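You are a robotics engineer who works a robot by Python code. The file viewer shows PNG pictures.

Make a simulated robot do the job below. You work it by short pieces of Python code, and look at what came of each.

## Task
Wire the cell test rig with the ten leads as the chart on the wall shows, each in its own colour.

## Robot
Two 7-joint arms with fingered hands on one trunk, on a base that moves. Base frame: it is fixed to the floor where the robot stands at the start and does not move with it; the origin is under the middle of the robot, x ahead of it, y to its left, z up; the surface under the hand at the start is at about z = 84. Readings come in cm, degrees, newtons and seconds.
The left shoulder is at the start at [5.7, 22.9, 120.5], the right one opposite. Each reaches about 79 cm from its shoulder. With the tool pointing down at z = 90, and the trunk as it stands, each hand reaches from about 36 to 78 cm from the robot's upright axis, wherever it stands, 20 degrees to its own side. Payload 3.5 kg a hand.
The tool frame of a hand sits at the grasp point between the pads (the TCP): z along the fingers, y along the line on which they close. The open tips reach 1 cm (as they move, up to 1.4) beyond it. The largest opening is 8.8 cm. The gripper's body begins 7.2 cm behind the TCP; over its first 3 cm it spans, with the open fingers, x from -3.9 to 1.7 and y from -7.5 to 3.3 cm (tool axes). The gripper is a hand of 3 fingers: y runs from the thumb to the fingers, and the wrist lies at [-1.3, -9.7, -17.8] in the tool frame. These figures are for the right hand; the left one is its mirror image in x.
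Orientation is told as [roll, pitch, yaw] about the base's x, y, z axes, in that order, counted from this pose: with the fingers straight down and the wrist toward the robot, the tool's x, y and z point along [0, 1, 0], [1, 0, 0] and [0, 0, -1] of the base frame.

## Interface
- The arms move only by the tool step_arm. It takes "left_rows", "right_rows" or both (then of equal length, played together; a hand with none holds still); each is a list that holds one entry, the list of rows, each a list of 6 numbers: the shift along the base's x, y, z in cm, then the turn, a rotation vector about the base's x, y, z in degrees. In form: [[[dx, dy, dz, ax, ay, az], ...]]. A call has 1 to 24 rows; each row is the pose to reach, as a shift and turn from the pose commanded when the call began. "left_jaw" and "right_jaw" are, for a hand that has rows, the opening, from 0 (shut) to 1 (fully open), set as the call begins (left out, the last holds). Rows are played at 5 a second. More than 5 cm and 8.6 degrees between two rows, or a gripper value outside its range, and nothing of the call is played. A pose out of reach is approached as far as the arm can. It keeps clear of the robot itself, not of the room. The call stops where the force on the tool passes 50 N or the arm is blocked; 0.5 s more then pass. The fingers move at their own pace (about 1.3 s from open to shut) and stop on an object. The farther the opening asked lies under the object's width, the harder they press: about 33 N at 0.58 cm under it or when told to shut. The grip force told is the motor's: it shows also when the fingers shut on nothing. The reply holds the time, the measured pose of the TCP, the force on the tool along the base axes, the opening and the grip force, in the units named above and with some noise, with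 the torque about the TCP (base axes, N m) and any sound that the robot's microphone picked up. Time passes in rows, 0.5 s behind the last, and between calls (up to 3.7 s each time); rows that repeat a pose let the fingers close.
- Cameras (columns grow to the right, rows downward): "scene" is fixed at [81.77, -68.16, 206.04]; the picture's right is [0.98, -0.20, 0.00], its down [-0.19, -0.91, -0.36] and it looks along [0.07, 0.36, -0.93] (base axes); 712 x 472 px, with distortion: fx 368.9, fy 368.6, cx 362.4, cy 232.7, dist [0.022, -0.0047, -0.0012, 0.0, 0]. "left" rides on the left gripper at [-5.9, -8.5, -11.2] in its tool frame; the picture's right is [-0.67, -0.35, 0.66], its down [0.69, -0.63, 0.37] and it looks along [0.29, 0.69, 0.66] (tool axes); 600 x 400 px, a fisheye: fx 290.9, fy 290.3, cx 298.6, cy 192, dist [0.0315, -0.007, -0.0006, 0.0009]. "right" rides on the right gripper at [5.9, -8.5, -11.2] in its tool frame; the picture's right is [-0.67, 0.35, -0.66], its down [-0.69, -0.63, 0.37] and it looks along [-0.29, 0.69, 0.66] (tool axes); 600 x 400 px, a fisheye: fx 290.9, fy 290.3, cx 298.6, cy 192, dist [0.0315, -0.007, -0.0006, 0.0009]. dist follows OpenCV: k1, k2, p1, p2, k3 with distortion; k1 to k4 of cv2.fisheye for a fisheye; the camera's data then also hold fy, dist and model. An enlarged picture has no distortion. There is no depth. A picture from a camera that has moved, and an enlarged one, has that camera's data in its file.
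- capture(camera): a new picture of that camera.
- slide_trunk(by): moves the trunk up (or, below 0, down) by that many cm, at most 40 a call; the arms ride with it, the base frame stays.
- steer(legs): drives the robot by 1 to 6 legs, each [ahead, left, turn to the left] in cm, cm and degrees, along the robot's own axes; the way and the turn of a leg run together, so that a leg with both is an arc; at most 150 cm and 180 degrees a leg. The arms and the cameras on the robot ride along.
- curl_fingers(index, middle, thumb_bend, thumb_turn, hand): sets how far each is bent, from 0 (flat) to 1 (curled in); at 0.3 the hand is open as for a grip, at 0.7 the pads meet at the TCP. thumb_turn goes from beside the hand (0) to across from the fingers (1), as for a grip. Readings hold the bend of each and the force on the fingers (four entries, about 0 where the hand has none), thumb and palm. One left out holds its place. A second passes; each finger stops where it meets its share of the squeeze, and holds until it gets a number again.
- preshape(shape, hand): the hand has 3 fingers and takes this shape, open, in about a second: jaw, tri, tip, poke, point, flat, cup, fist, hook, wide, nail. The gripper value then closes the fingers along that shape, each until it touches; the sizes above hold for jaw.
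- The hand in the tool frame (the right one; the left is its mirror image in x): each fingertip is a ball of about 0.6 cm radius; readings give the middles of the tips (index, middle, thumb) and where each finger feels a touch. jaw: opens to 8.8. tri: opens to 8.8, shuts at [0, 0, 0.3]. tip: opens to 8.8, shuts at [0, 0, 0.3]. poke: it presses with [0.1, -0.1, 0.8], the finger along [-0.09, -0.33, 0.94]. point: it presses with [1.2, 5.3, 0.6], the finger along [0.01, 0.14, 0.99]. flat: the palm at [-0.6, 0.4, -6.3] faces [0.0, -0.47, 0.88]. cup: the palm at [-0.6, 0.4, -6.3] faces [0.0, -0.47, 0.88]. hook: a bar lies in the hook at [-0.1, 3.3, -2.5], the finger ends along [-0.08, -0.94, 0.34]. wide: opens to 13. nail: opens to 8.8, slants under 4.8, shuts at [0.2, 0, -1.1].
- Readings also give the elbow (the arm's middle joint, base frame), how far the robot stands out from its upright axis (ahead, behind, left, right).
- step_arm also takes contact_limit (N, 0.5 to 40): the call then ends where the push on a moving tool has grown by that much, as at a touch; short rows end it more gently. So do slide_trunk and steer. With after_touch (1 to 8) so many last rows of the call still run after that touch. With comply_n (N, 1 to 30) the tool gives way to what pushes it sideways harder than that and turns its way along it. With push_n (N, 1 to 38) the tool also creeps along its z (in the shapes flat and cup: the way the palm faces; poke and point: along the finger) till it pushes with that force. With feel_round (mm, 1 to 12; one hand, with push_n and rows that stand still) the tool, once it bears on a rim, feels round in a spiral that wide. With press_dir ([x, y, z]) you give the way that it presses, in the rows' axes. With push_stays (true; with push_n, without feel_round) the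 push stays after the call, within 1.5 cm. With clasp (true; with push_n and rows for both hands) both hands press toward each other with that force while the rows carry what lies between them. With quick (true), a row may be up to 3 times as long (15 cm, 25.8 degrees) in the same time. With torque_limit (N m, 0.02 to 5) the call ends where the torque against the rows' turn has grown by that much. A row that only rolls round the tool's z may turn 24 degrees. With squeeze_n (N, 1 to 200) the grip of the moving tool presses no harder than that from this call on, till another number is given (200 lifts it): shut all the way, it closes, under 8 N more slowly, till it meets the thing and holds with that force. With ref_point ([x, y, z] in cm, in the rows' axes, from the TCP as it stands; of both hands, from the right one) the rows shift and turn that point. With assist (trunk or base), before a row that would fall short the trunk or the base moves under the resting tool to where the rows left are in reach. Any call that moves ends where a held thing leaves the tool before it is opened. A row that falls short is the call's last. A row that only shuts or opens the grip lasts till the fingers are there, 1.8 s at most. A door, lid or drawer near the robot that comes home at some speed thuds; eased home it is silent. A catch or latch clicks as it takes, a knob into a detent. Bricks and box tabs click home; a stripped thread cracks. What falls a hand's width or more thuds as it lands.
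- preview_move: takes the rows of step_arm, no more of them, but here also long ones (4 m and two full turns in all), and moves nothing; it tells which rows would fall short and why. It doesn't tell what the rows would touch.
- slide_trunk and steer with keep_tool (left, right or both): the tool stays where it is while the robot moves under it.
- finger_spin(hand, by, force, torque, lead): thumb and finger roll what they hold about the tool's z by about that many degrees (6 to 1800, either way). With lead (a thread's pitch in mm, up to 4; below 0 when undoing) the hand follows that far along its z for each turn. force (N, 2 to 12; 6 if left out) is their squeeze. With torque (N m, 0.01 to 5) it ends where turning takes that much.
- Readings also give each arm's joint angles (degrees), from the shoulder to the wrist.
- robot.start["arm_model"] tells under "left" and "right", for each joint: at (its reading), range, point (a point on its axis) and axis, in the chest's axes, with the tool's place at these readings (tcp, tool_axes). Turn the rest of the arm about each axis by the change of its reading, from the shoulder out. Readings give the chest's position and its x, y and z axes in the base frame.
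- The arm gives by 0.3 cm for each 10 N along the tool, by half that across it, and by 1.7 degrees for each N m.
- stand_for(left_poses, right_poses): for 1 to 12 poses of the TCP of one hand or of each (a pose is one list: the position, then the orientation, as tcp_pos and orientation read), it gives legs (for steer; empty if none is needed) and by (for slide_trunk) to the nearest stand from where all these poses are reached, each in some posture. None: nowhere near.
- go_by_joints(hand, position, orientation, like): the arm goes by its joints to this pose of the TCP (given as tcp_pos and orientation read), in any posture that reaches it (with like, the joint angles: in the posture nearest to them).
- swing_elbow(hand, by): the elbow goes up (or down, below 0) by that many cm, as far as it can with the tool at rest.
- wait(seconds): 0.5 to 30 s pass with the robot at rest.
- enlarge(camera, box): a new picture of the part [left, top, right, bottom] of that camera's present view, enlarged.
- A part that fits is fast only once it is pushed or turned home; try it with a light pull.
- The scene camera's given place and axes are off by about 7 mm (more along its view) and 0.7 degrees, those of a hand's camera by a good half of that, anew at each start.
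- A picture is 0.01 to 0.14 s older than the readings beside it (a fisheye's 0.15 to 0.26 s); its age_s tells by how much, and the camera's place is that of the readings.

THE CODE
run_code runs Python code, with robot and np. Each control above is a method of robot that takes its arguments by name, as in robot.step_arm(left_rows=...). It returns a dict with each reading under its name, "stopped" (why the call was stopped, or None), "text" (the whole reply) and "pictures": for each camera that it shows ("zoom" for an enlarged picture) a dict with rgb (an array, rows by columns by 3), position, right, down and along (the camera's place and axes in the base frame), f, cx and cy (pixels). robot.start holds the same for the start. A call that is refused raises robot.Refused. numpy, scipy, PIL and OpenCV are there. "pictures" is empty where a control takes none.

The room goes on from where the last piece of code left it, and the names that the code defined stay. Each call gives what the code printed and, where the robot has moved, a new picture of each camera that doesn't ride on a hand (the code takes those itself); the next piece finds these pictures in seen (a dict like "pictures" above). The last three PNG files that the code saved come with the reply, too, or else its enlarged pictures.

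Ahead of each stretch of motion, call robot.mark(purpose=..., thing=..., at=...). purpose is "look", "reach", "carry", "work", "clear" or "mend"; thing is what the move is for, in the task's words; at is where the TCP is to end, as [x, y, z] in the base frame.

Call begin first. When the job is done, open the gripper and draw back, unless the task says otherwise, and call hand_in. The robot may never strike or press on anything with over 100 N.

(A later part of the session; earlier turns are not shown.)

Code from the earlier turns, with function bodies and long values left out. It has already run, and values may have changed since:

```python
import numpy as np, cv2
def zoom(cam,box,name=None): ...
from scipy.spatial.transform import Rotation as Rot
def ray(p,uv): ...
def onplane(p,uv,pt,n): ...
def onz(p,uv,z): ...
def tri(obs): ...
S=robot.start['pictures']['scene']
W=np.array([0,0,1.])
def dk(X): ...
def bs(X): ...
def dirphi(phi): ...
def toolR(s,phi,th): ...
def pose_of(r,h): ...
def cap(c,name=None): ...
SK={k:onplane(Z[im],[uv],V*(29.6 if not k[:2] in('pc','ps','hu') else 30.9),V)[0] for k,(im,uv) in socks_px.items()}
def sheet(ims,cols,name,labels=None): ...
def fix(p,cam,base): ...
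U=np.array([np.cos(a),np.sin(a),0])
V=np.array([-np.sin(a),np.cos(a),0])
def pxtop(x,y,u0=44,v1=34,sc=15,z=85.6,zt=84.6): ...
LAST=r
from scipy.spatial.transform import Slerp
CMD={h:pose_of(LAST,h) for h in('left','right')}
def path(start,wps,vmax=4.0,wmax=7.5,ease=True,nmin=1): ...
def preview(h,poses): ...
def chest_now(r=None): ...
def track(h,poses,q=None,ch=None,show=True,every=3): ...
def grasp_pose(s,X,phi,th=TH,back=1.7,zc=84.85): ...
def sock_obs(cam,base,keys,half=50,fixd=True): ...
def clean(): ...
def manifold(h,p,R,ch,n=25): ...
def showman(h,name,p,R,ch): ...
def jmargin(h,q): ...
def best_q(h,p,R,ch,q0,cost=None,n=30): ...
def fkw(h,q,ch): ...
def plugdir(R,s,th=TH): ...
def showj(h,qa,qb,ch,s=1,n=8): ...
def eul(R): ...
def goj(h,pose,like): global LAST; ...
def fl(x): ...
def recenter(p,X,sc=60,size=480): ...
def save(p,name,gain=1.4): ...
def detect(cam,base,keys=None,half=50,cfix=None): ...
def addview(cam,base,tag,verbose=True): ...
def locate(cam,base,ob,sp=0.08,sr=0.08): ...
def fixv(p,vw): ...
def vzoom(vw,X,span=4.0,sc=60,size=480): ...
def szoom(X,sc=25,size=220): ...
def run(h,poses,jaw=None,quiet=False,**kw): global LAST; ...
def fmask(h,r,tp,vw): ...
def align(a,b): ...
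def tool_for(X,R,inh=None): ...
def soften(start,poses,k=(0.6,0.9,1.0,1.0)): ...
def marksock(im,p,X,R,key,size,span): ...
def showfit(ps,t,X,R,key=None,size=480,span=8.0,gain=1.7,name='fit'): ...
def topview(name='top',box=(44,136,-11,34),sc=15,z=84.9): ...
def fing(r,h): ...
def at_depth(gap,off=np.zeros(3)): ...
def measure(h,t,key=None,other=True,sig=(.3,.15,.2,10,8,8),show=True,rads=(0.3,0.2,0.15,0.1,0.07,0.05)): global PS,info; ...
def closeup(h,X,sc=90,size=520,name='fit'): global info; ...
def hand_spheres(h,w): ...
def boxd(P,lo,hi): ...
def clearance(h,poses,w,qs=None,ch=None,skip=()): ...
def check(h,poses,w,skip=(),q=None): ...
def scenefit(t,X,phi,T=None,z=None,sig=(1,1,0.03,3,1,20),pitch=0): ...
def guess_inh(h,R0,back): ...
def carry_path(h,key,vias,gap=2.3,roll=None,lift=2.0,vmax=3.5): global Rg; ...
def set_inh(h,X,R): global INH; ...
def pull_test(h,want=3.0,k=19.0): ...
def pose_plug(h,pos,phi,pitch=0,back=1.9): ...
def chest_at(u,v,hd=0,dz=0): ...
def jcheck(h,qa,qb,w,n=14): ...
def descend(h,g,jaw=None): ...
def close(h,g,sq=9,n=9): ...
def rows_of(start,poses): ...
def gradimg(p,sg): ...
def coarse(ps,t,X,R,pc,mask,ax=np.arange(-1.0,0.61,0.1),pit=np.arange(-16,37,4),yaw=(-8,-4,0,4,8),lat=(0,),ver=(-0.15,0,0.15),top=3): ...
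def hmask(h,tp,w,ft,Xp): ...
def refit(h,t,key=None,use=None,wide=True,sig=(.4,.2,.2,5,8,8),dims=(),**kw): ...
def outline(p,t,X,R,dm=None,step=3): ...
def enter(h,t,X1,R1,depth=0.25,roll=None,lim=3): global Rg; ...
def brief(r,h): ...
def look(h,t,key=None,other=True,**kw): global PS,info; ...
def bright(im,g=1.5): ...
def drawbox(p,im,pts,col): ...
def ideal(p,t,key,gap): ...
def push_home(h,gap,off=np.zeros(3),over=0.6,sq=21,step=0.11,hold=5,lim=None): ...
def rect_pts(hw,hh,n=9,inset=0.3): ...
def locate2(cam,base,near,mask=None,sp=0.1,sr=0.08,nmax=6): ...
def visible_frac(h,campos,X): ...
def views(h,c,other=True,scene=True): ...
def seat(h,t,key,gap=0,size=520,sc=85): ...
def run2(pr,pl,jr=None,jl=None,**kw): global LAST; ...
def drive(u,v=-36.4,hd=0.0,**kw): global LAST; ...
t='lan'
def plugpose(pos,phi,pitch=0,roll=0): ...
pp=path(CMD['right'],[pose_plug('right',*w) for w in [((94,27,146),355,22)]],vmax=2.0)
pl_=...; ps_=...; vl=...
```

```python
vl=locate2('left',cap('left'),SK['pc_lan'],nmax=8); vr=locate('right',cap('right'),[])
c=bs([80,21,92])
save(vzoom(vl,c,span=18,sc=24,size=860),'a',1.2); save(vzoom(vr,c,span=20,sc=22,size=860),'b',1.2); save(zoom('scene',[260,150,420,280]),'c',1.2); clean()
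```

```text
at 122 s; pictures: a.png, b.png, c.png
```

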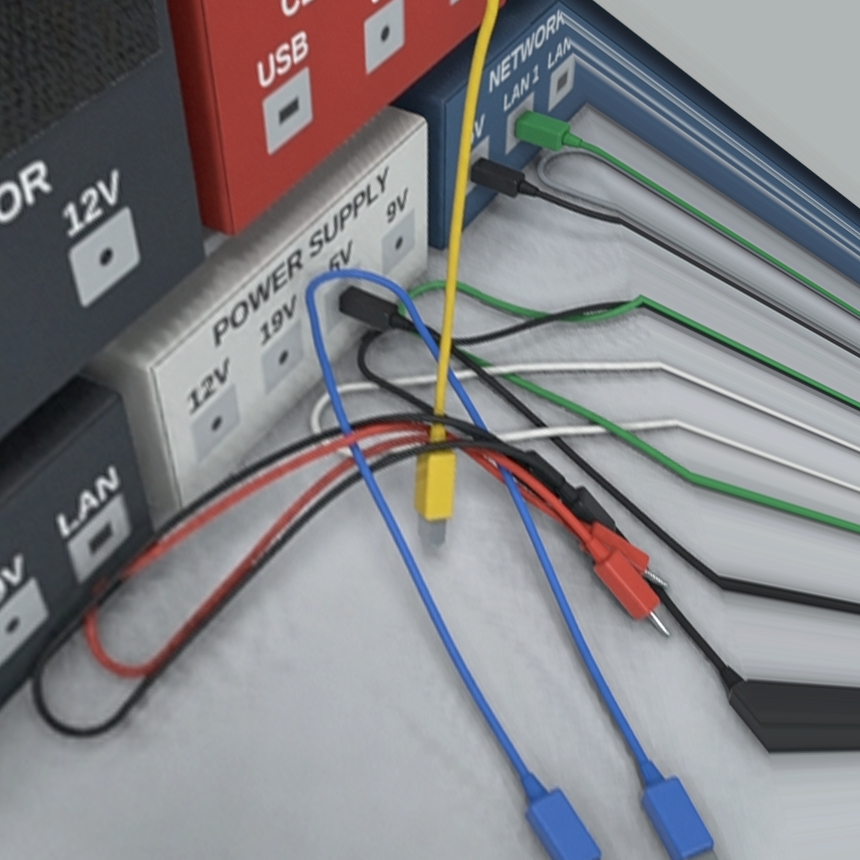

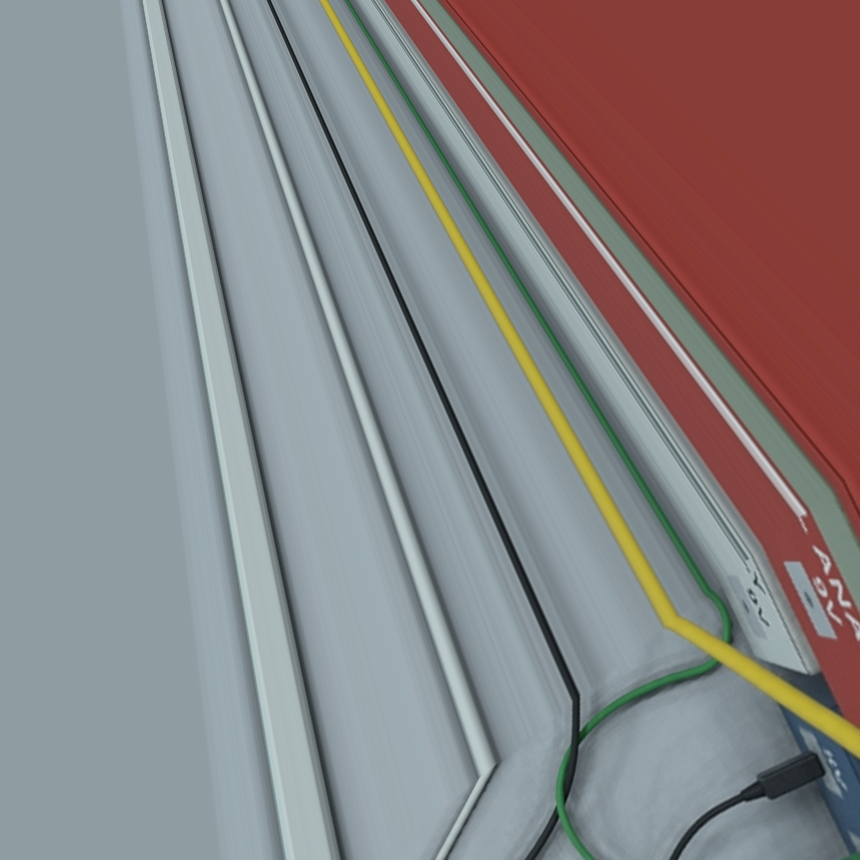

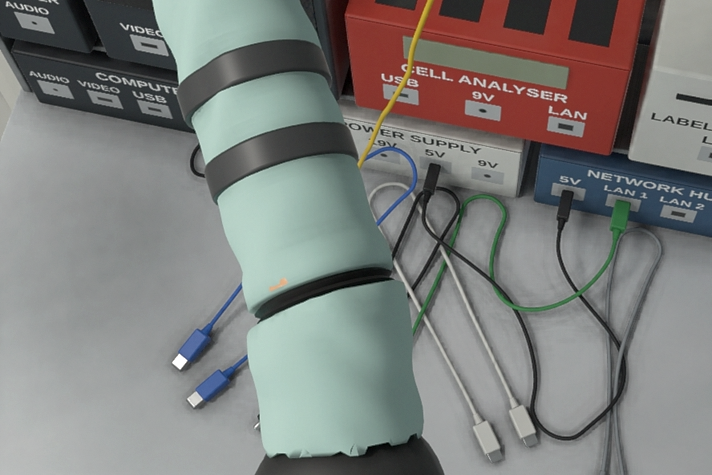

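```python
vl=locate2('left',cap('left'),SK['pc_lan'],nmax=8)
pl_=vzoom(vl,bs([80,21,92]),span=10,sc=45,size=800); ps_=fix(zoom('scene',[300,150,400,217]),'scene',S)
save(pl_,'a',1.2); save(ps_,'b',1.2); clean()
```

```text
at 122 s; pictures: a.png, b.png
```

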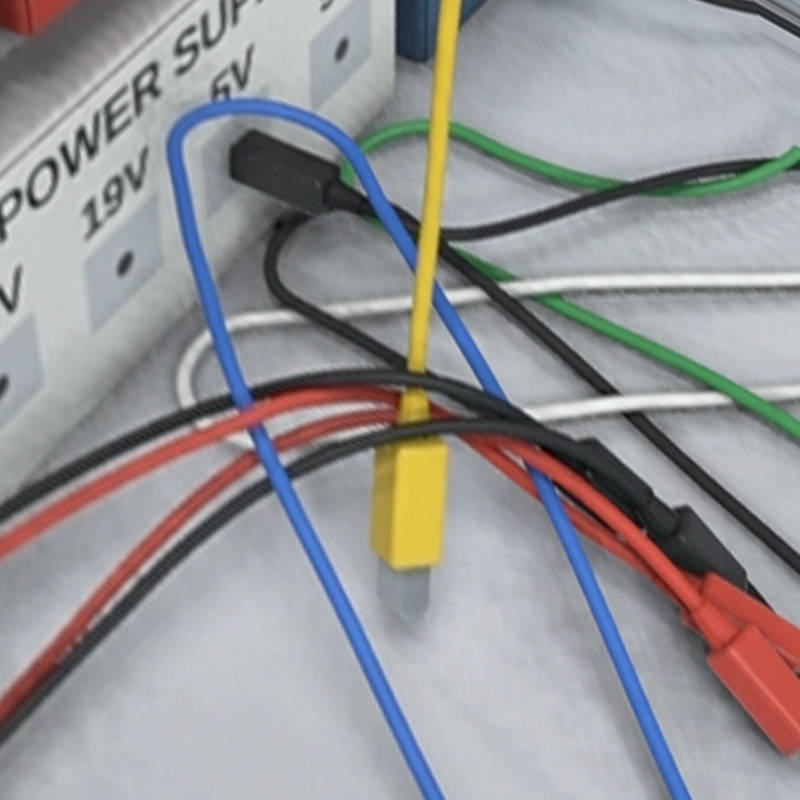

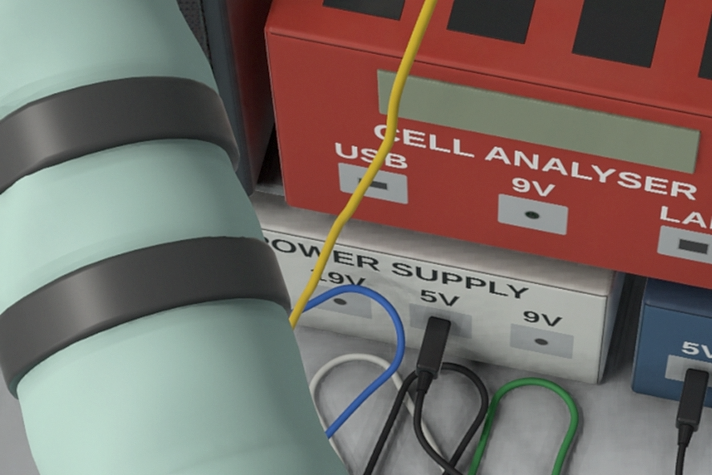

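```python
n=np.cross(ray(ps_,(292,325))[0],ray(ps_,(338,225))[0])
YL=onplane(pl_,[(450,10),(432,200),(415,400),(411,445),(406,565),(404,610)],ps_['position'],n); print(dk(YL))
print('blue apex',[dk(tri([(pl_,a),(ps_,b)])[0]).tolist()+tri([(pl_,a),(ps_,b)])[1] for a,b in(((250,107),(385,303)),((215,108),(365,292)),((290,115),(398,325)))])
print('blue plugs',dk(onz(fix(zoom('scene',[260,150,420,280]),'scene',S),[(190,345),(215,385)],84.9)))
pw=vzoom(vl,bs([80,21,92]),span=18,sc=24,size=860)
print('U s on desk',dk(onz(pw,[(45,715),(100,655),(95,595)],84.5)),'plugs',dk(onz(pw,[(665,632),(663,583)],84.6)))
print('left q',LAST['left_joint angles'],dk(pose_of(LAST,'left')[0])); clean(); save(pw,'a',1.2)
```

```text
[[ 83.43  21.87 100.16]
 [ 82.3   21.58  95.91]
 [ 80.99  21.2   91.01]
 [ 80.68  21.11  89.84]
 [ 79.81  20.72  86.68]
 [ 79.47  20.56  85.44]]
blue apex [[86.50593802304948, 29.542541035177845, 92.32888214133756, 0.21, 0.21], [85.47065315701177, 29.75961830165948, 92.8571246528011, 0.11, 0.11], [87.30848045764448, 28.84178489877787, 91.76981647621898, 0.15, 0.15]]
blue plugs [[69.69  9.19 84.9 ]
 [73.15  5.84 84.9 ]]
U s on desk [[64.1  29.82 84.5 ]
 [67.5  29.85 84.5 ]
 [69.79 32.16 84.5 ]] plugs [[81.02  9.76 84.6 ]
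 [83.39 10.92 84.6 ]]
left q [149.1, 79.6, -119.7, 118.7, 116.0, -73.1, 84.2] [ 42.16   9.97 119.22]
at 122 s; pictures: a.png
```

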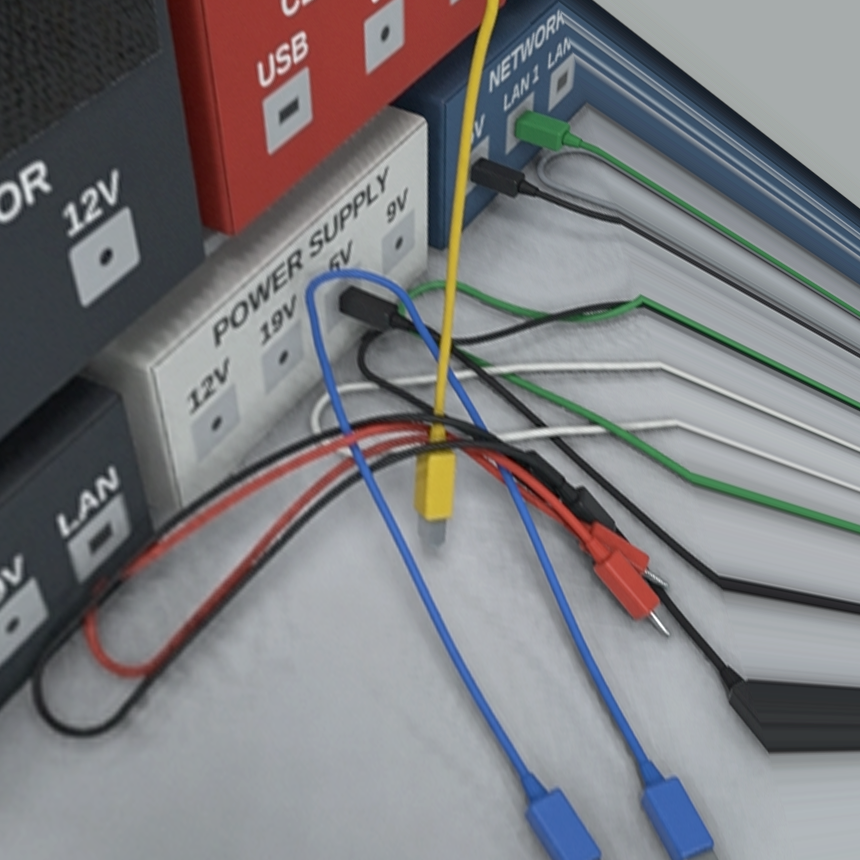

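```python
CMD['left']=pose_of(LAST,'left')
Rf=toolR(1,-15,57); df=dirphi(-15)
cab=bs([81.6,21.4,93.5])
f1=(cab-df*5+W*2.5,Rf); f2=(cab+df*3.0-W*1.5,Rf); f3=(cab+df*3.0-W*6.3-U*0.7,Rf)
pl1=path(CMD['left'],[(bs([66,12,106]),Slerp([0,1],Rot.from_matrix([CMD['left'][1],Rf]))(0.7).as_matrix()),f1,f2+(4,)]); pl2=path(f2,[f3],vmax=0.6)
print(len(pl1),len(pl2)); check('left',pl1+pl2,4.5); _=track('left',pl1+pl2,every=4)
pr2=path(CMD['right'],[(CMD['right'][0]+W*6,CMD['right'][1])],vmax=0.7); check('right',pr2,1.5)
```

```text
21 10
  check 31 rows {'dev': (5.54, 'ttip', 20), 'desk': (2.38, 'cam', 30), 'wall': (19.14, 'ttip', 20), 'plugs': (3.54, 'itip:ps_5', 25), 'arm': (29.5, 'fore', 13)} | ik ok True [ 85.   4. -96.  48.  19.  -4.   9.] | every row is in reach
0 True [ 144.   79. -113.  120.  113.  -74.   85.] elb [ 19. -18. 139.] wr [ 42.  -0. 136.]
4 True [124.  73. -94. 129.  88. -72.  82.] elb [ 20. -12. 135.] wr [ 47.  -3. 131.]
8 True [109.  58. -87. 129.  61. -70.  73.] elb [ 25.  -5. 130.] wr [ 53.  -3. 123.]
12 True [ 98.  39. -89. 115.  38. -58.  51.] elb [ 33.  -1. 122.] wr [ 60.  -0. 115.]
16 True [ 94.  19. -95.  83.  21. -28.  26.] elb [ 42.   0. 117.] wr [ 68.   6. 106.]
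20 True [  93.    7. -100.   54.   22.   -7.   17.] elb [ 47.  -1. 114.] wr [ 69.  13. 103.]
24 True [ 90.   6. -98.  52.  21.  -7.  13.] elb [ 47.  -1. 113.] wr [ 69.  13. 101.]
28 True [ 86.   5. -96.  49.  19.  -5.  10.] elb [ 47.  -2. 111.] wr [69. 13. 99.]
30 True [ 85.   4. -96.  48.  19.  -4.   9.] elb [ 47.  -2. 110.] wr [69. 13. 98.]
  check 10 rows {'dev': (28.32, 'ttip', 0), 'desk': (54.06, 'elbow', 2), 'wall': (19.04, 'ttip', 0), 'plugs': (56.29, 'ttip:ps_5', 0), 'arm': (34.93, 'wrist', 0)} | ik ok True [ 150.   50. -116.   51. -136.  103.  -80.] | every row is in reach
at 122 s; pictures: scene
```

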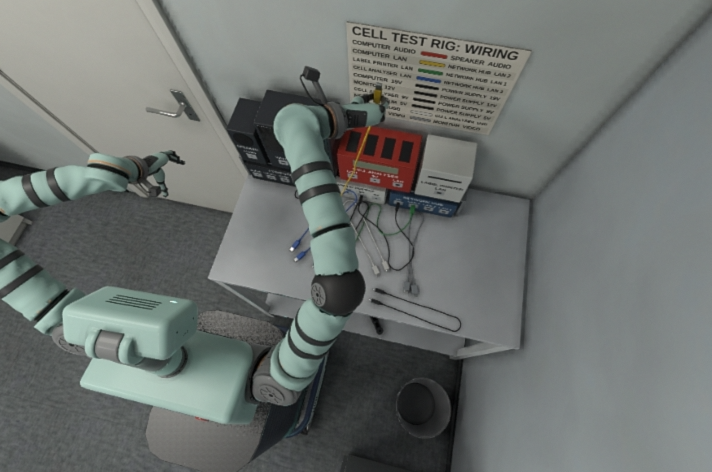

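```python
robot.mark(purpose='mend',thing='hold back the cords caught on the yellow lead',at=fl(f3[0]))
r=run('left',pl1,jaw=4.5); fing(r,'left')
save(cap('left'),'a',1.2); save(zoom('scene',[260,150,420,280]),'b',1.2); clean()
```

```text
t 126.8 left tcp [82.35 24.4  91.95] ang [-17.7 -83.1 177.5] F [ 0.3 -1.4 -0.9] w 4.43 gf 0.0 q [97, 8, -106, 57, -7, -8, 52] {}
   tips [[-0.54, 2.85, 0.29], [0.85, 2.83, 0.24], [0.09, -2.83, 0.22]] ff [0.0, 0.1, 0.1, 0.0, 0.0, 0.0] touch None bend [0.5, 0.5, 0.5, 1.0]
at 127 s; pictures: scene, a.png, b.png
```

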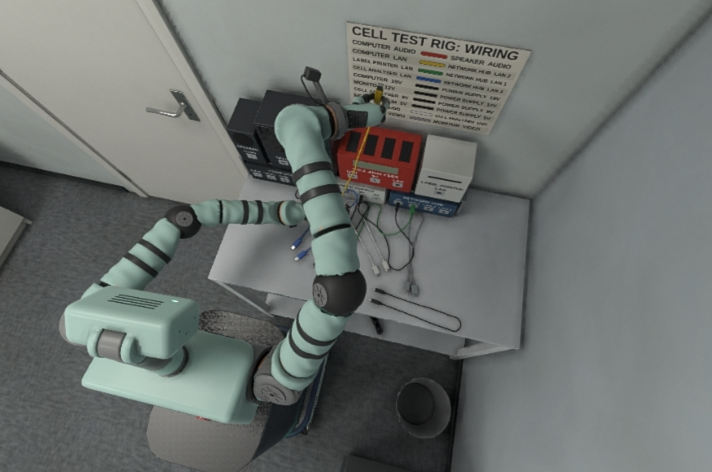

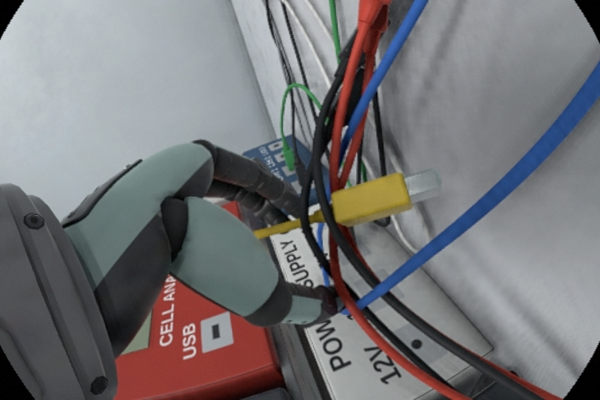

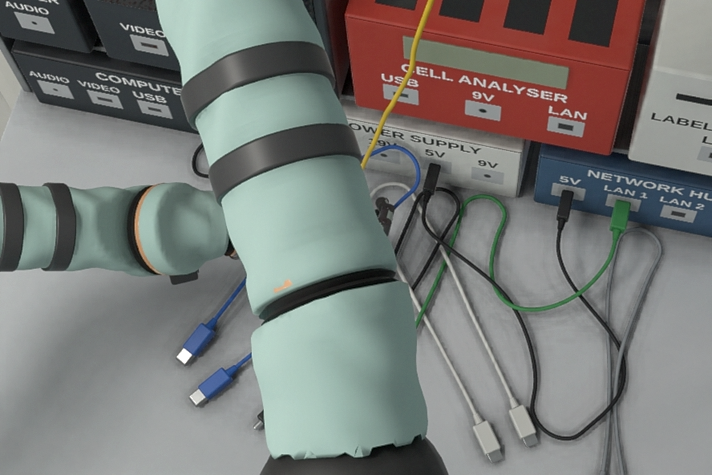

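```python
cl=CMD['left']; cr=CMD['right']
pl2=path(cl,[(cl[0]-W*4.0-U*0.5,cl[1])],vmax=0.45); pr2=path(cr,[(cr[0]+W*6,cr[1])],vmax=0.6)
r=run2(pr2+[pr2[-1]]*2,pl2); fing(r,'left'); fing(r,'right')
save(cap('left'),'a',1.2); save(cap('right'),'b',1.2); clean()
```

```text
t 131.2 right tcp [ 93.77  24.97 151.41] ang [-5.1 22.   0.1] F [-0.1 -0.6 -0.4] w 1.1 gf 11.4 q [152, 49, -121, 51, -130, 101, -78] {}
t 131.2 left tcp [81.94 24.43 88.04] ang [-17.5 -83.2 177.5] F [ 0.3  0.1 -0.2] w 4.55 gf 0.0 q [89, 6, -102, 51, -12, -6, 48] {}
   tips [[-0.52, 2.79, 0.28], [0.85, 2.83, 0.24], [0.14, -2.89, 0.38]] ff [0.6, 0.1, 0.0, 0.0, 0.0, 0.1] touch [[-1.11, 2.63, -4.41], None, None] bend [0.5, 0.5, 0.52, 1.0]
   tips [[0.16, 1.02, 0.28], [-0.68, -0.14, -4.97], [0.24, -1.19, 0.19]] ff [10.4, 0.1, 0.0, 0.1, 10.5, 0.0] touch [[0.22, 0.7, 0.33], None, [0.22, -0.78, 0.22]] bend [0.66, 1.0, 0.64, 1.0]
at 131 s; pictures: scene, a.png, b.png
```

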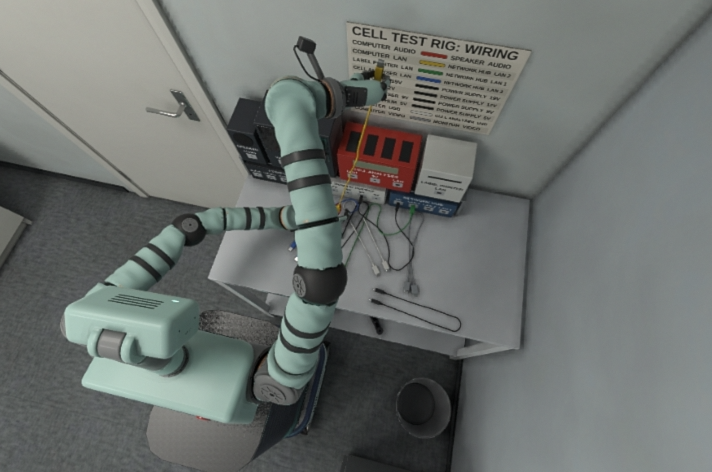

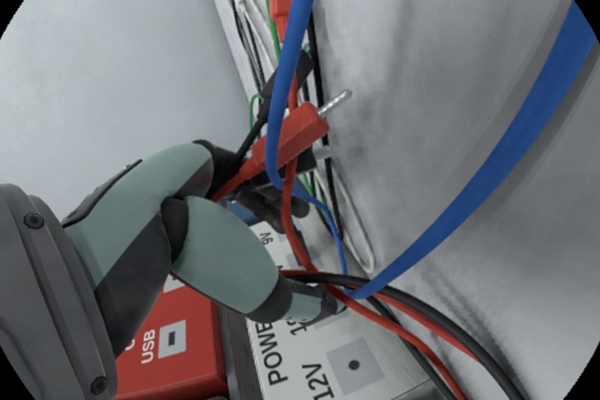

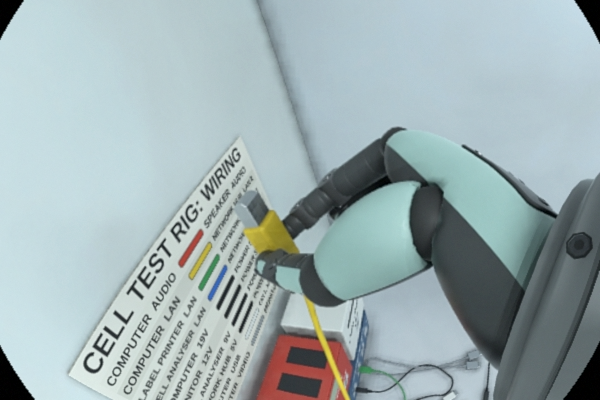

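```python
save(zoom('scene',[300,170,400,237]),'a',1.3); save(zoom('left',[180,60,420,340]),'b',1.4); save(zoom('right',[280,300,420,400]),'c',1.3); clean()
```

```text
at 132 s; pictures: a.png, b.png, c.png
```

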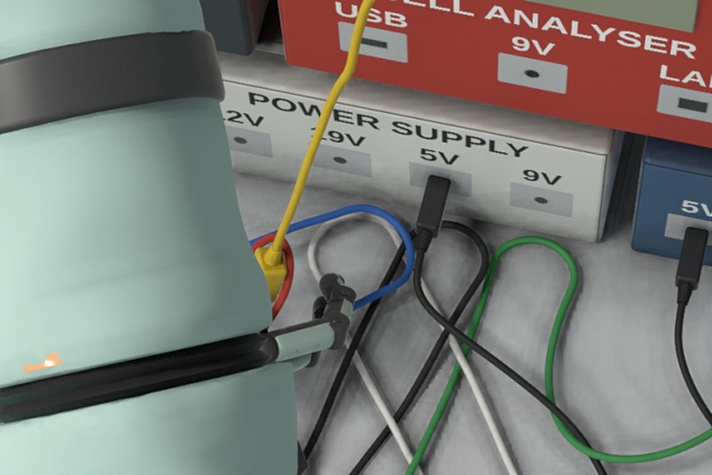

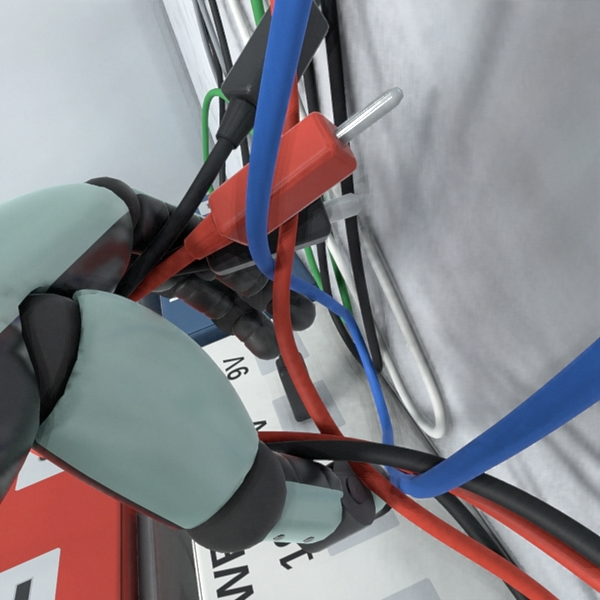

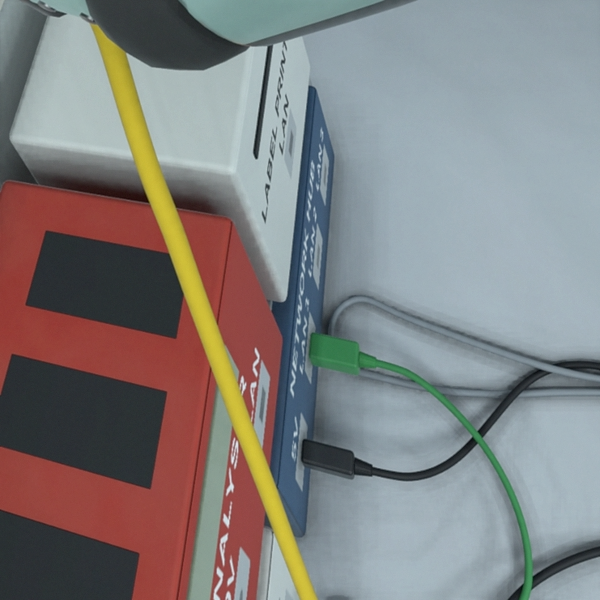

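```python
cr=CMD['right']; cl=CMD['left']
pr2=path(cr,[(bs([90,20,159]),cr[1])],vmax=0.9)
if check('right',pr2,1.5):
    r=run2([cr]*2+pr2+[pr2[-1]]*2,[cl],jl=2.5); fing(r,'left'); fing(r,'right')
    save(zoom('scene',[290,160,390,227]),'a',1.3); save(cap('left'),'b',1.3); clean()
```

```text
check 12 rows {'dev': (33.65, 'ttip', 0), 'desk': (54.68, 'elbow', 0), 'wall': (19.27, 'ttip', 0), 'plugs': (62.29, 'ttip:ps_5', 0), 'arm': (40.92, 'elbow', 11)} | ik ok True [ 155.   38. -118.   30. -133.  110.  -97.] | every row is in reach
t 135.6 right tcp [ 89.91  20.18 159.03] ang [-5.1 22.   0.1] F [-0.1  0.2 -0.3] w 1.1 gf 11.6 q [157, 37, -123, 30, -127, 109, -96] {}
t 135.6 left tcp [81.94 24.43 88.02] ang [-17.5 -83.2 177.5] F [ 0.3  0.6 -0.4] w 0.98 gf 0.4 q [89, 6, -101, 51, -12, -6, 48] {}
   tips [[-0.42, 1.56, 0.41], [0.85, 0.66, 0.29], [0.01, -1.21, 0.29]] ff [0.1, 0.0, 0.1, 0.0, 0.0, 0.0] touch None bend [0.61, 0.69, 0.65, 1.0]
   tips [[0.16, 1.02, 0.28], [-0.68, -0.14, -4.97], [0.24, -1.19, 0.19]] ff [10.6, 0.1, 0.0, 0.0, 10.5, 0.0] touch [[0.23, 0.69, 0.33], None, [0.16, -0.82, 0.15]] bend [0.66, 1.0, 0.65, 1.0]
at 136 s; pictures: scene, a.png, b.png
```

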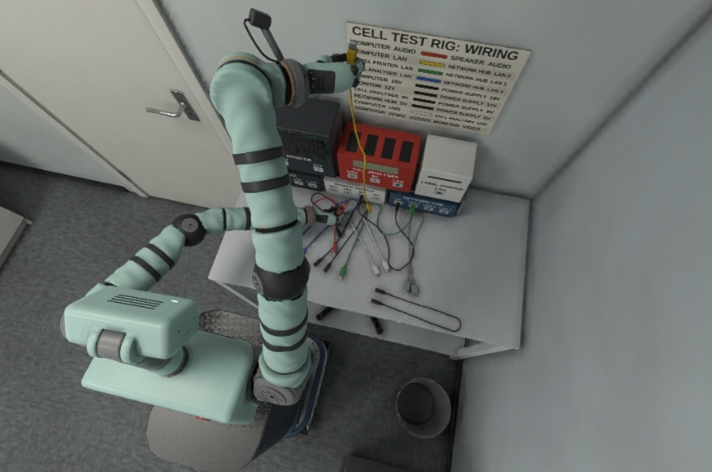

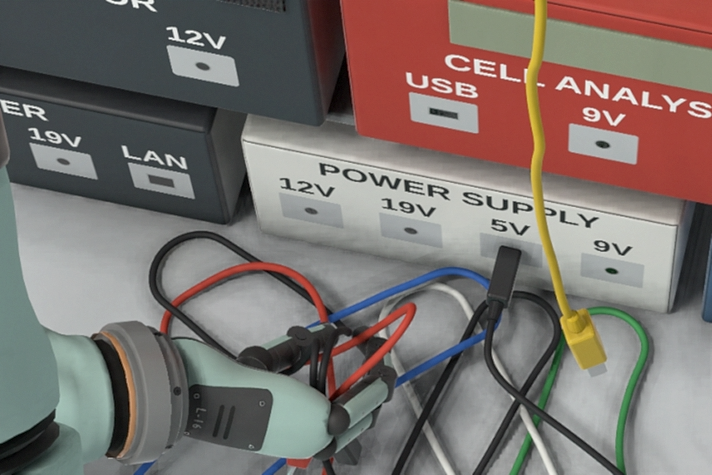

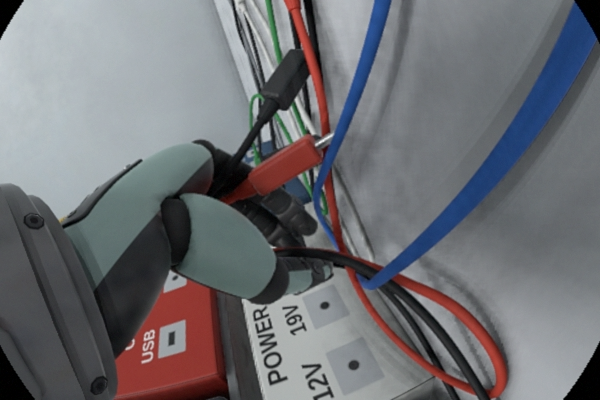

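```python
cl=CMD['left']; zt=cl[1][:,2]
pl3=[cl]*3+path(cl,[(cl[0]-zt*5+W*3,cl[1]),(cl[0]-zt*10+W*8,cl[1])],vmax=2.0)
check('left',pl3,7)
robot.mark(purpose='clear',thing='cords held back by the left hand',at=fl(pl3[-1][0]))
r=run('left',pl3,jaw=7); fing(r,'left')
save(zoom('scene',[260,160,400,280]),'a',1.3); save(cap('left'),'b',1.3); clean()
```

```text
check 12 rows {'dev': (5.22, 'ttip', 2), 'desk': (3.18, 'cam', 0), 'wall': (18.82, 'ttip', 2), 'plugs': (3.06, 'itip:ps_5', 2), 'arm': (29.49, 'wrist', 11)} | ik ok True [ 110.   24. -104.   93.   21.  -28.   43.] | every row is in reach
t 143.4 left tcp [ 79.68  16.28 101.41] ang [-18.4 -83.2 176.6] F [ 0.2 -0.2  0.5] w 6.98 gf 0.1 q [116, 22, -111, 93, 9, -27, 62] {}
   tips [[-0.5, 4.05, 0.36], [0.93, 4.17, 0.29], [-0.05, -4.14, 0.24]] ff [0.0, 0.1, 0.0, 0.0, 0.1, 0.1] touch None bend [0.38, 0.38, 0.39, 0.99]
at 143 s; pictures: scene, a.png, b.png
```

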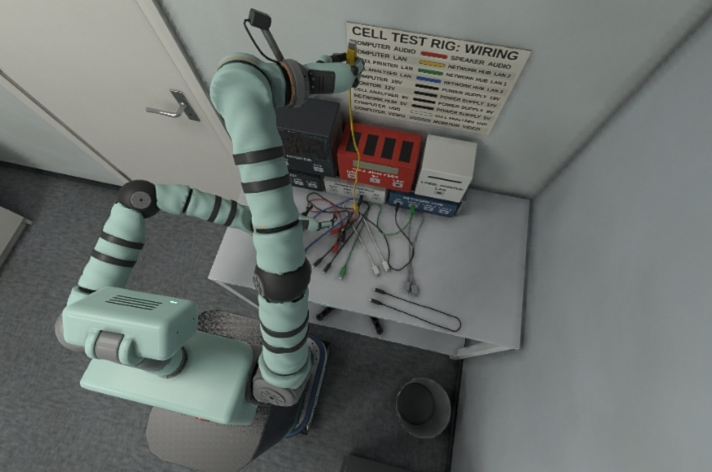

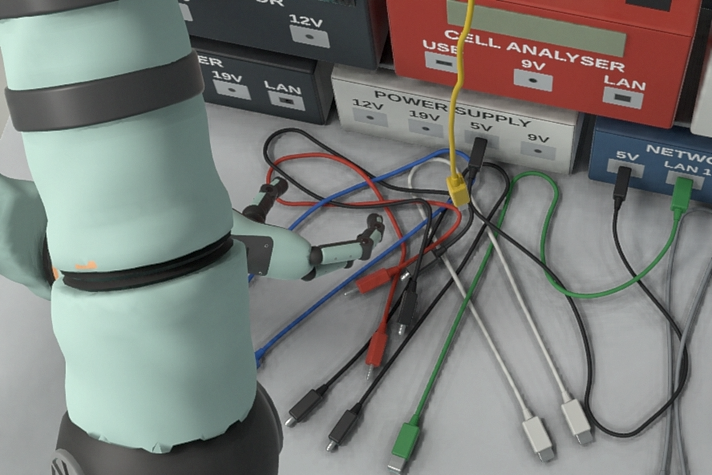

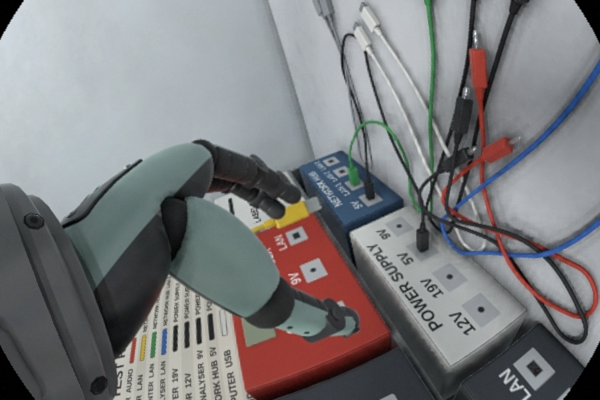

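```python
cl=CMD['left']; cr=CMD['right']
pl3=path(cl,[(bs([46,8,114]),toolR(-1,-85,15))],vmax=3.2); pr3=path(cr,[(bs([108,22,155]),cr[1])],vmax=1.5)
ok=check('left',pl3,7) and check('right',pr3,1.5)
if ok:
    robot.mark(purpose='carry',thing='yellow lead to NETWORK HUB LAN 2',at=fl(SK['hub_2']-V*2))
    run2(pr3,pl3); drive(80,-36.2)
    save(zoom('scene',[330,120,520,270]),'a',1.3); save(cap('left'),'b',1.3); clean()
```

```text
check 18 rows {'dev': (13.76, 'ttip', 0), 'desk': (17.02, 'cam', 0), 'wall': (27.36, 'ttip', 0), 'plugs': (17.28, 'itip:ps_5', 0), 'arm': (28.91, 'fore', 4)} | ik ok True [107.  84. -78. 130. 103. -79. 108.] | every row is in reach
  check 14 rows {'dev': (40.36, 'ttip', 0), 'desk': (53.59, 'elbow', 13), 'wall': (22.04, 'ttip', 13), 'plugs': (62.79, 'elbow:hub_5', 13), 'arm': (32.49, 'elbow', 0)} | ik ok True [ 149.   61. -112.   41. -135.   94.  -95.] | every row is in reach
t 148.0 right tcp [107.83  21.87 155.1 ] ang [-5.1 22.   0. ] F [ 0.7 -0.4  0.4] w 1.07 gf 4.8 q [153, 60, -121, 41, -127, 92, -93] {}
t 148.0 left tcp [ 45.99   8.01 113.86] ang [-84.8 -24.9   0.1] F [-0.4  0.7  0.1] w 6.98 gf 0.0 q [135, 84, -110, 130, 100, -64, 105] {}
base [ 79.71 -35.99  -0.18] None None None {'left': np.float64(0.45), 'right': np.float64(0.76)}
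at 150 s; pictures: scene, a.png, b.png
```

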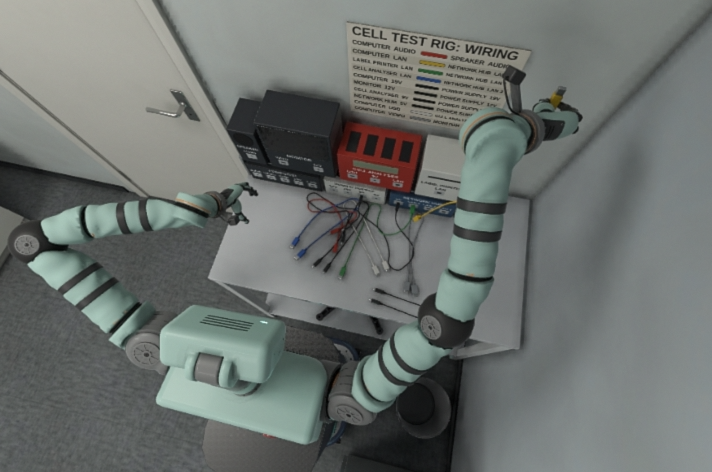

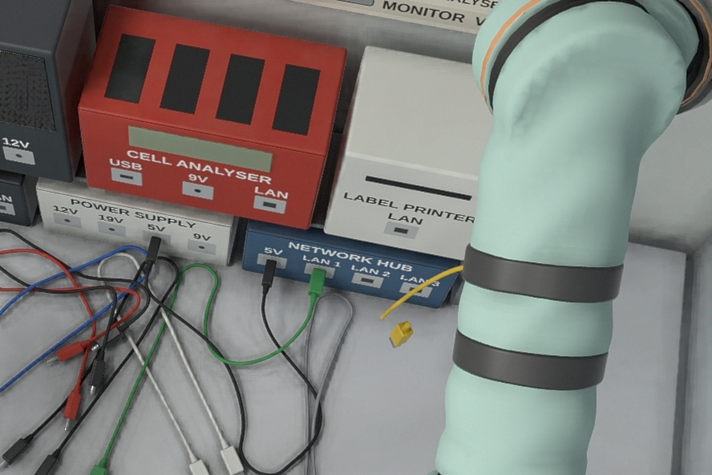

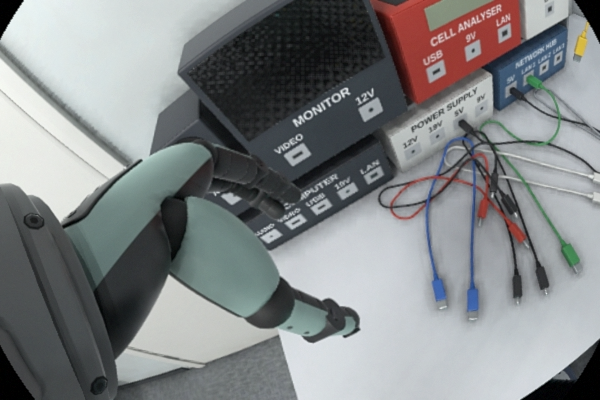

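```python
CMD['right']=pose_of(LAST,'right') if np.linalg.norm(pose_of(LAST,'right')[0]-CMD['right'][0])>1.0 else CMD['right']
cr=CMD['right']
wp=[pose_plug('right',(129,27,152),-8,22)+(5,),pose_plug('right',(129,27,147),-8,22)+(7,)]+[pose_plug('right',*w) for w in[((130,19,139),-15,20),((135,9,124),-28,15),((132,8,108),-25,8),((122,13,97),-10,3),((117.5,16,91),0,0)]]
pp=path(cr,wp,vmax=3.2)
if check('right',pp,1.5):
    r=run('right',pp,jaw=0,squeeze_n=11); fing(r,'right')
    T1=topview(box=(60,150,-11,40),sc=15)
    X1,R1=look('right',t,pit=np.arange(-40,30,5),ax=np.arange(-0.8,0.61,0.1),top=2) if False else (None,None)
    save(cap('right'),'b',1.3)
```

```text
check 35 rows {'dev': (16.66, 'itip', 34), 'desk': (6.93, 'tip2', 34), 'wall': (13.61, 'idip', 21), 'plugs': (14.21, 'ttip:hub_1', 34), 'arm': (40.14, 'fore', 32)} | ik ok False [ 112.   61. -144.  116. -161.   81.    0.] | right hand would fall short: row 14, 15, 16, 17, 18, 19, 20, 21 (row 14: joint 1, 5 at its end (1 is at the shoulder); short by 2.4 cm and 1.0 degrees; another posture of the arm reaches the last pose; with assist the robot looks for a place from which the row
at 154 s; pictures: scene
```

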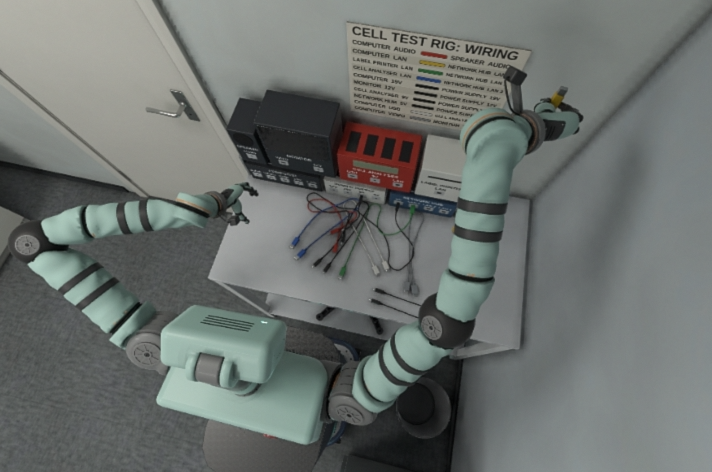

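```python
def laypath(v0,vm,ph,um=134):
    wp=[pose_plug('right',(130,v0,152),-8,22)+(5,),pose_plug('right',(130,v0,147),-8,22)+(7,)]+[pose_plug('right',*w) for w in[((131,v0-8,139),-20,22),((um,vm,124),ph,20),((um-3,vm-1,108),ph,10),((123,vm+1,97),ph/2,3),((117.5,17,91),0,0)]]
    return path(cr,wp,vmax=3.2)
for a_ in[(31,16,-45),(31,14,-60),(31,18,-35),(31,12,-70)]:
    pp=laypath(*a_); print(a_); check('right',pp,1.5)
```

```text
(31, 16, -45)
  check 34 rows {'dev': (13.76, 'cam', 28), 'desk': (6.93, 'tip2', 33), 'wall': (14.96, 'ttip', 5), 'plugs': (13.38, 'ttip:hub_1', 33), 'arm': (38.23, 'elbow', 9)} | ik ok False [ 112.   60. -144.  114. -161.   79.    1.] | right hand would fall short: row 3, 4, 5, 6 (row 3: the arm is stretched; short by 3.0 cm and 1.0 degrees; another posture of the arm reaches the last pose; with assist the robot looks for a place from which the rows are in reach)
(31, 14, -60)
  check 35 rows {'dev': (13.69, 'cam', 27), 'desk': (6.93, 'tip2', 34), 'wall': (14.96, 'ttip', 5), 'plugs': (13.38, 'ttip:hub_1', 34), 'arm': (38.23, 'elbow', 9)} | ik ok False [ 112.   60. -144.  114. -161.   79.    1.] | right hand would fall short: row 3, 4, 5, 6 (row 3: the arm is stretched; short by 3.0 cm and 1.0 degrees; another posture of the arm reaches the last pose; with assist the robot looks for a place from which the rows are in reach)
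(31, 18, -35)
  check 34 rows {'dev': (13.0, 'cam', 29), 'desk': (6.93, 'tip2', 33), 'wall': (14.96, 'ttip', 5), 'plugs': (13.38, 'ttip:hub_1', 33), 'arm': (38.24, 'elbow', 9)} | ik ok False [ 112.   60. -144.  114. -161.   79.    1.] | right hand would fall short: row 3, 4, 5, 6 (row 3: the arm is stretched; short by 2.9 cm and 1.0 degrees; another posture of the arm reaches the last pose; with assist the robot looks for a place from which the rows are in reach)
(31, 12, -70)
  check 38 rows {'dev': (13.15, 'wrist', 27), 'desk': (6.93, 'tip2', 37), 'wall': (14.96, 'ttip', 5), 'plugs': (13.38, 'ttip:hub_1', 37), 'arm': (37.78, 'wrist', 32)} | ik ok False [ 112.   60. -144.  114. -161.   79.    1.] | right hand would fall short: row 2, 3, 4, 5, 6 (row 2: the arm is stretched; short by 1.2 cm and 0.0 degrees; another posture of the arm reaches the last pose; with assist the robot looks for a place from which the rows are in reach)
at 156 s; pictures: scene
```

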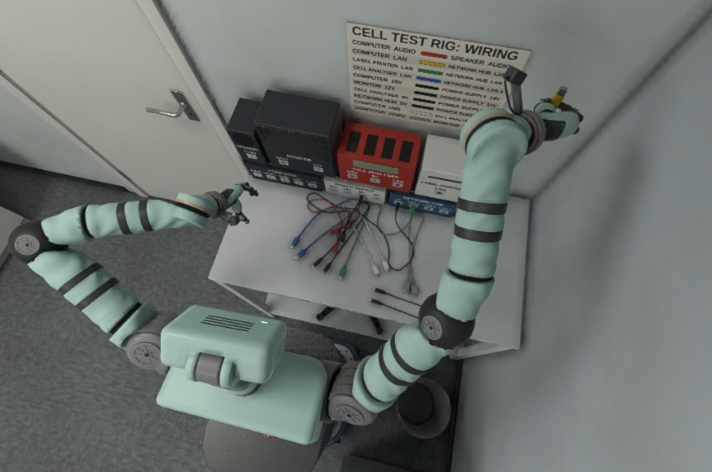

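```python
wp=[pose_plug('right',(129,26.5,151),-8,22)+(3,),pose_plug('right',(129,26.5,147),-8,22)+(5,)]+[pose_plug('right',*w) for w in[((130,19,139),-22,22),((133,13,124),-55,20),((131,12,108),-55,10),((123,15,97),-30,3),((117.5,18,91),-12,0)]]
pp=path(cr,wp,vmax=3.2)
if check('right',pp,1.5):
    r=run('right',pp,jaw=0,squeeze_n=11); fing(r,'right')
    T1=topview(box=(60,150,-11,40),sc=15)
    save(cap('right'),'b',1.3)
```

```text
check 30 rows {'dev': (14.38, 'ttip', 29), 'desk': (6.93, 'tip2', 29), 'wall': (17.06, 'itip', 16), 'plugs': (12.06, 'tip2:hub_1', 29), 'arm': (37.82, 'wrist', 29)} | ik ok True [ 104.   60. -130.  108. -157.   93.   -7.] | every row is in reach
t 160.3 right tcp [131.23  13.34 130.89] ang [-39.4  20.8   0.2] F [ 0.2  0.8 -0.9] w 1.12 gf 5.4 q [155, 80, -141, 97, -161, 126, -52] {}
  !! stopped/off None 0.81 0.2
   tips [[0.0, 1.01, 0.25], [-0.68, -0.18, -4.94], [0.08, -1.24, 0.19]] ff [4.6, 0.0, 0.0, 0.0, 4.6, 0.0] touch [[0.13, 0.7, 0.31], None, [0.15, -0.79, 0.29]] bend [0.65, 1.0, 0.64, 1.0]
at 160 s; pictures: scene, top.png, b.png
```

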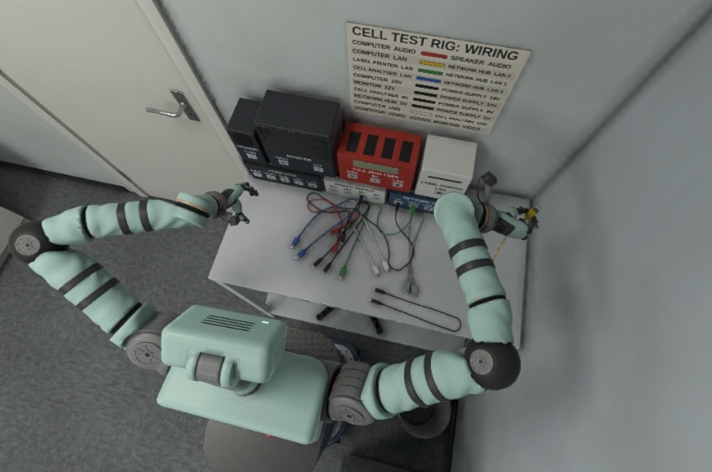

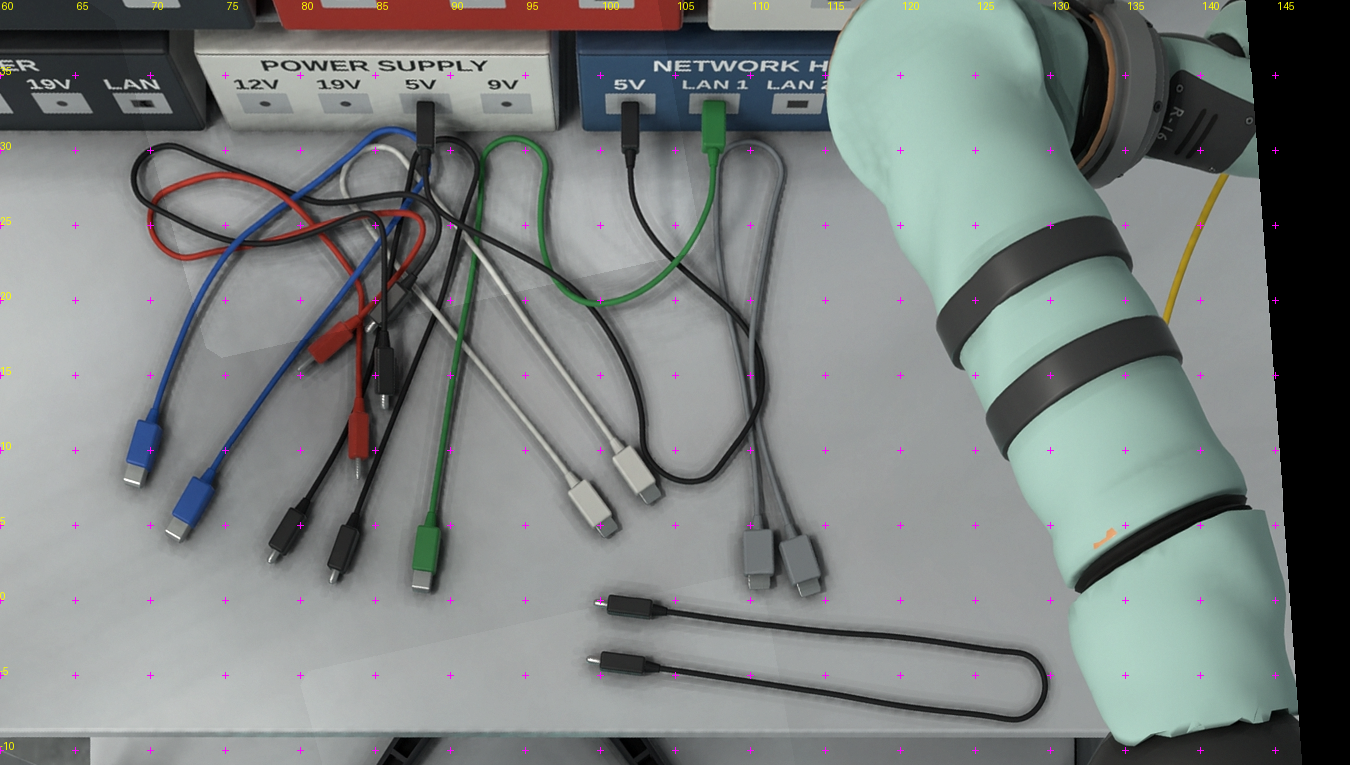

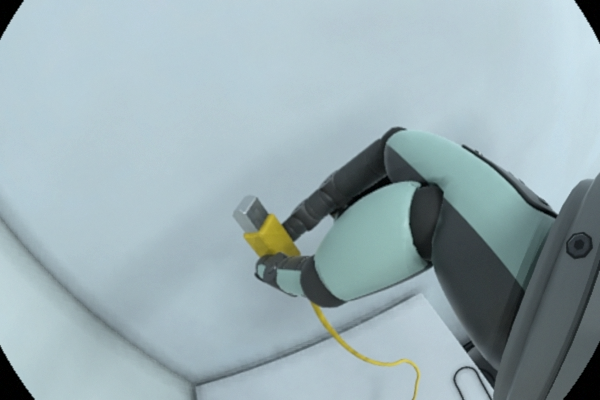

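```python
pp=path(CMD['right'],wp[3:],vmax=3.2)
if check('right',pp,1.5):
    r=run('right',pp,jaw=0,squeeze_n=11); fing(r,'right')
    save(zoom('scene',[380,170,540,350]),'a',1.3); save(cap('right'),'b',1.3)
    X1,R1=look('right',t,pit=np.arange(-10,75,5),ax=np.arange(-0.8,0.61,0.1),top=2)
```

```text
check 15 rows {'dev': (14.38, 'ttip', 14), 'desk': (6.93, 'tip2', 14), 'wall': (16.84, 'idip', 0), 'plugs': (12.06, 'tip2:hub_1', 14), 'arm': (37.82, 'wrist', 14)} | ik ok True [ 104.   60. -130.  109. -157.   94.   -7.] | every row is in reach
t 163.8 right tcp [116.56  16.08  91.33] ang [-12.   -0.1  -0.3] F [ 0.6  0.4 -0.4] w 1.04 gf 4.9 q [97, 63, -120, 110, -164, 102, -15] {}
   tips [[0.0, 1.01, 0.25], [-0.81, -0.27, -4.93], [0.06, -1.18, 0.24]] ff [7.1, 0.0, 0.0, 0.0, 7.1, 0.1] touch [[-0.02, 0.75, 0.25], None, [0.13, -0.77, 0.27]] bend [0.65, 1.0, 0.65, 1.0]
  cams {'right': (27, 0.6, np.float64(0.04))}
  cand 0.33 [117.09  17.41  90.83] [-14.4 -12.4  -2.6] q 0.39 pinch [-1.25 -0.25 -0.07] 
  cand 0.32 [117.08  17.43  91.28] [-14.3   7.5  -3.2] q 0.36 pinch [-1.27 -0.25 -0.08]
at 164 s; pictures: scene, a.png, b.png, fit.png
```

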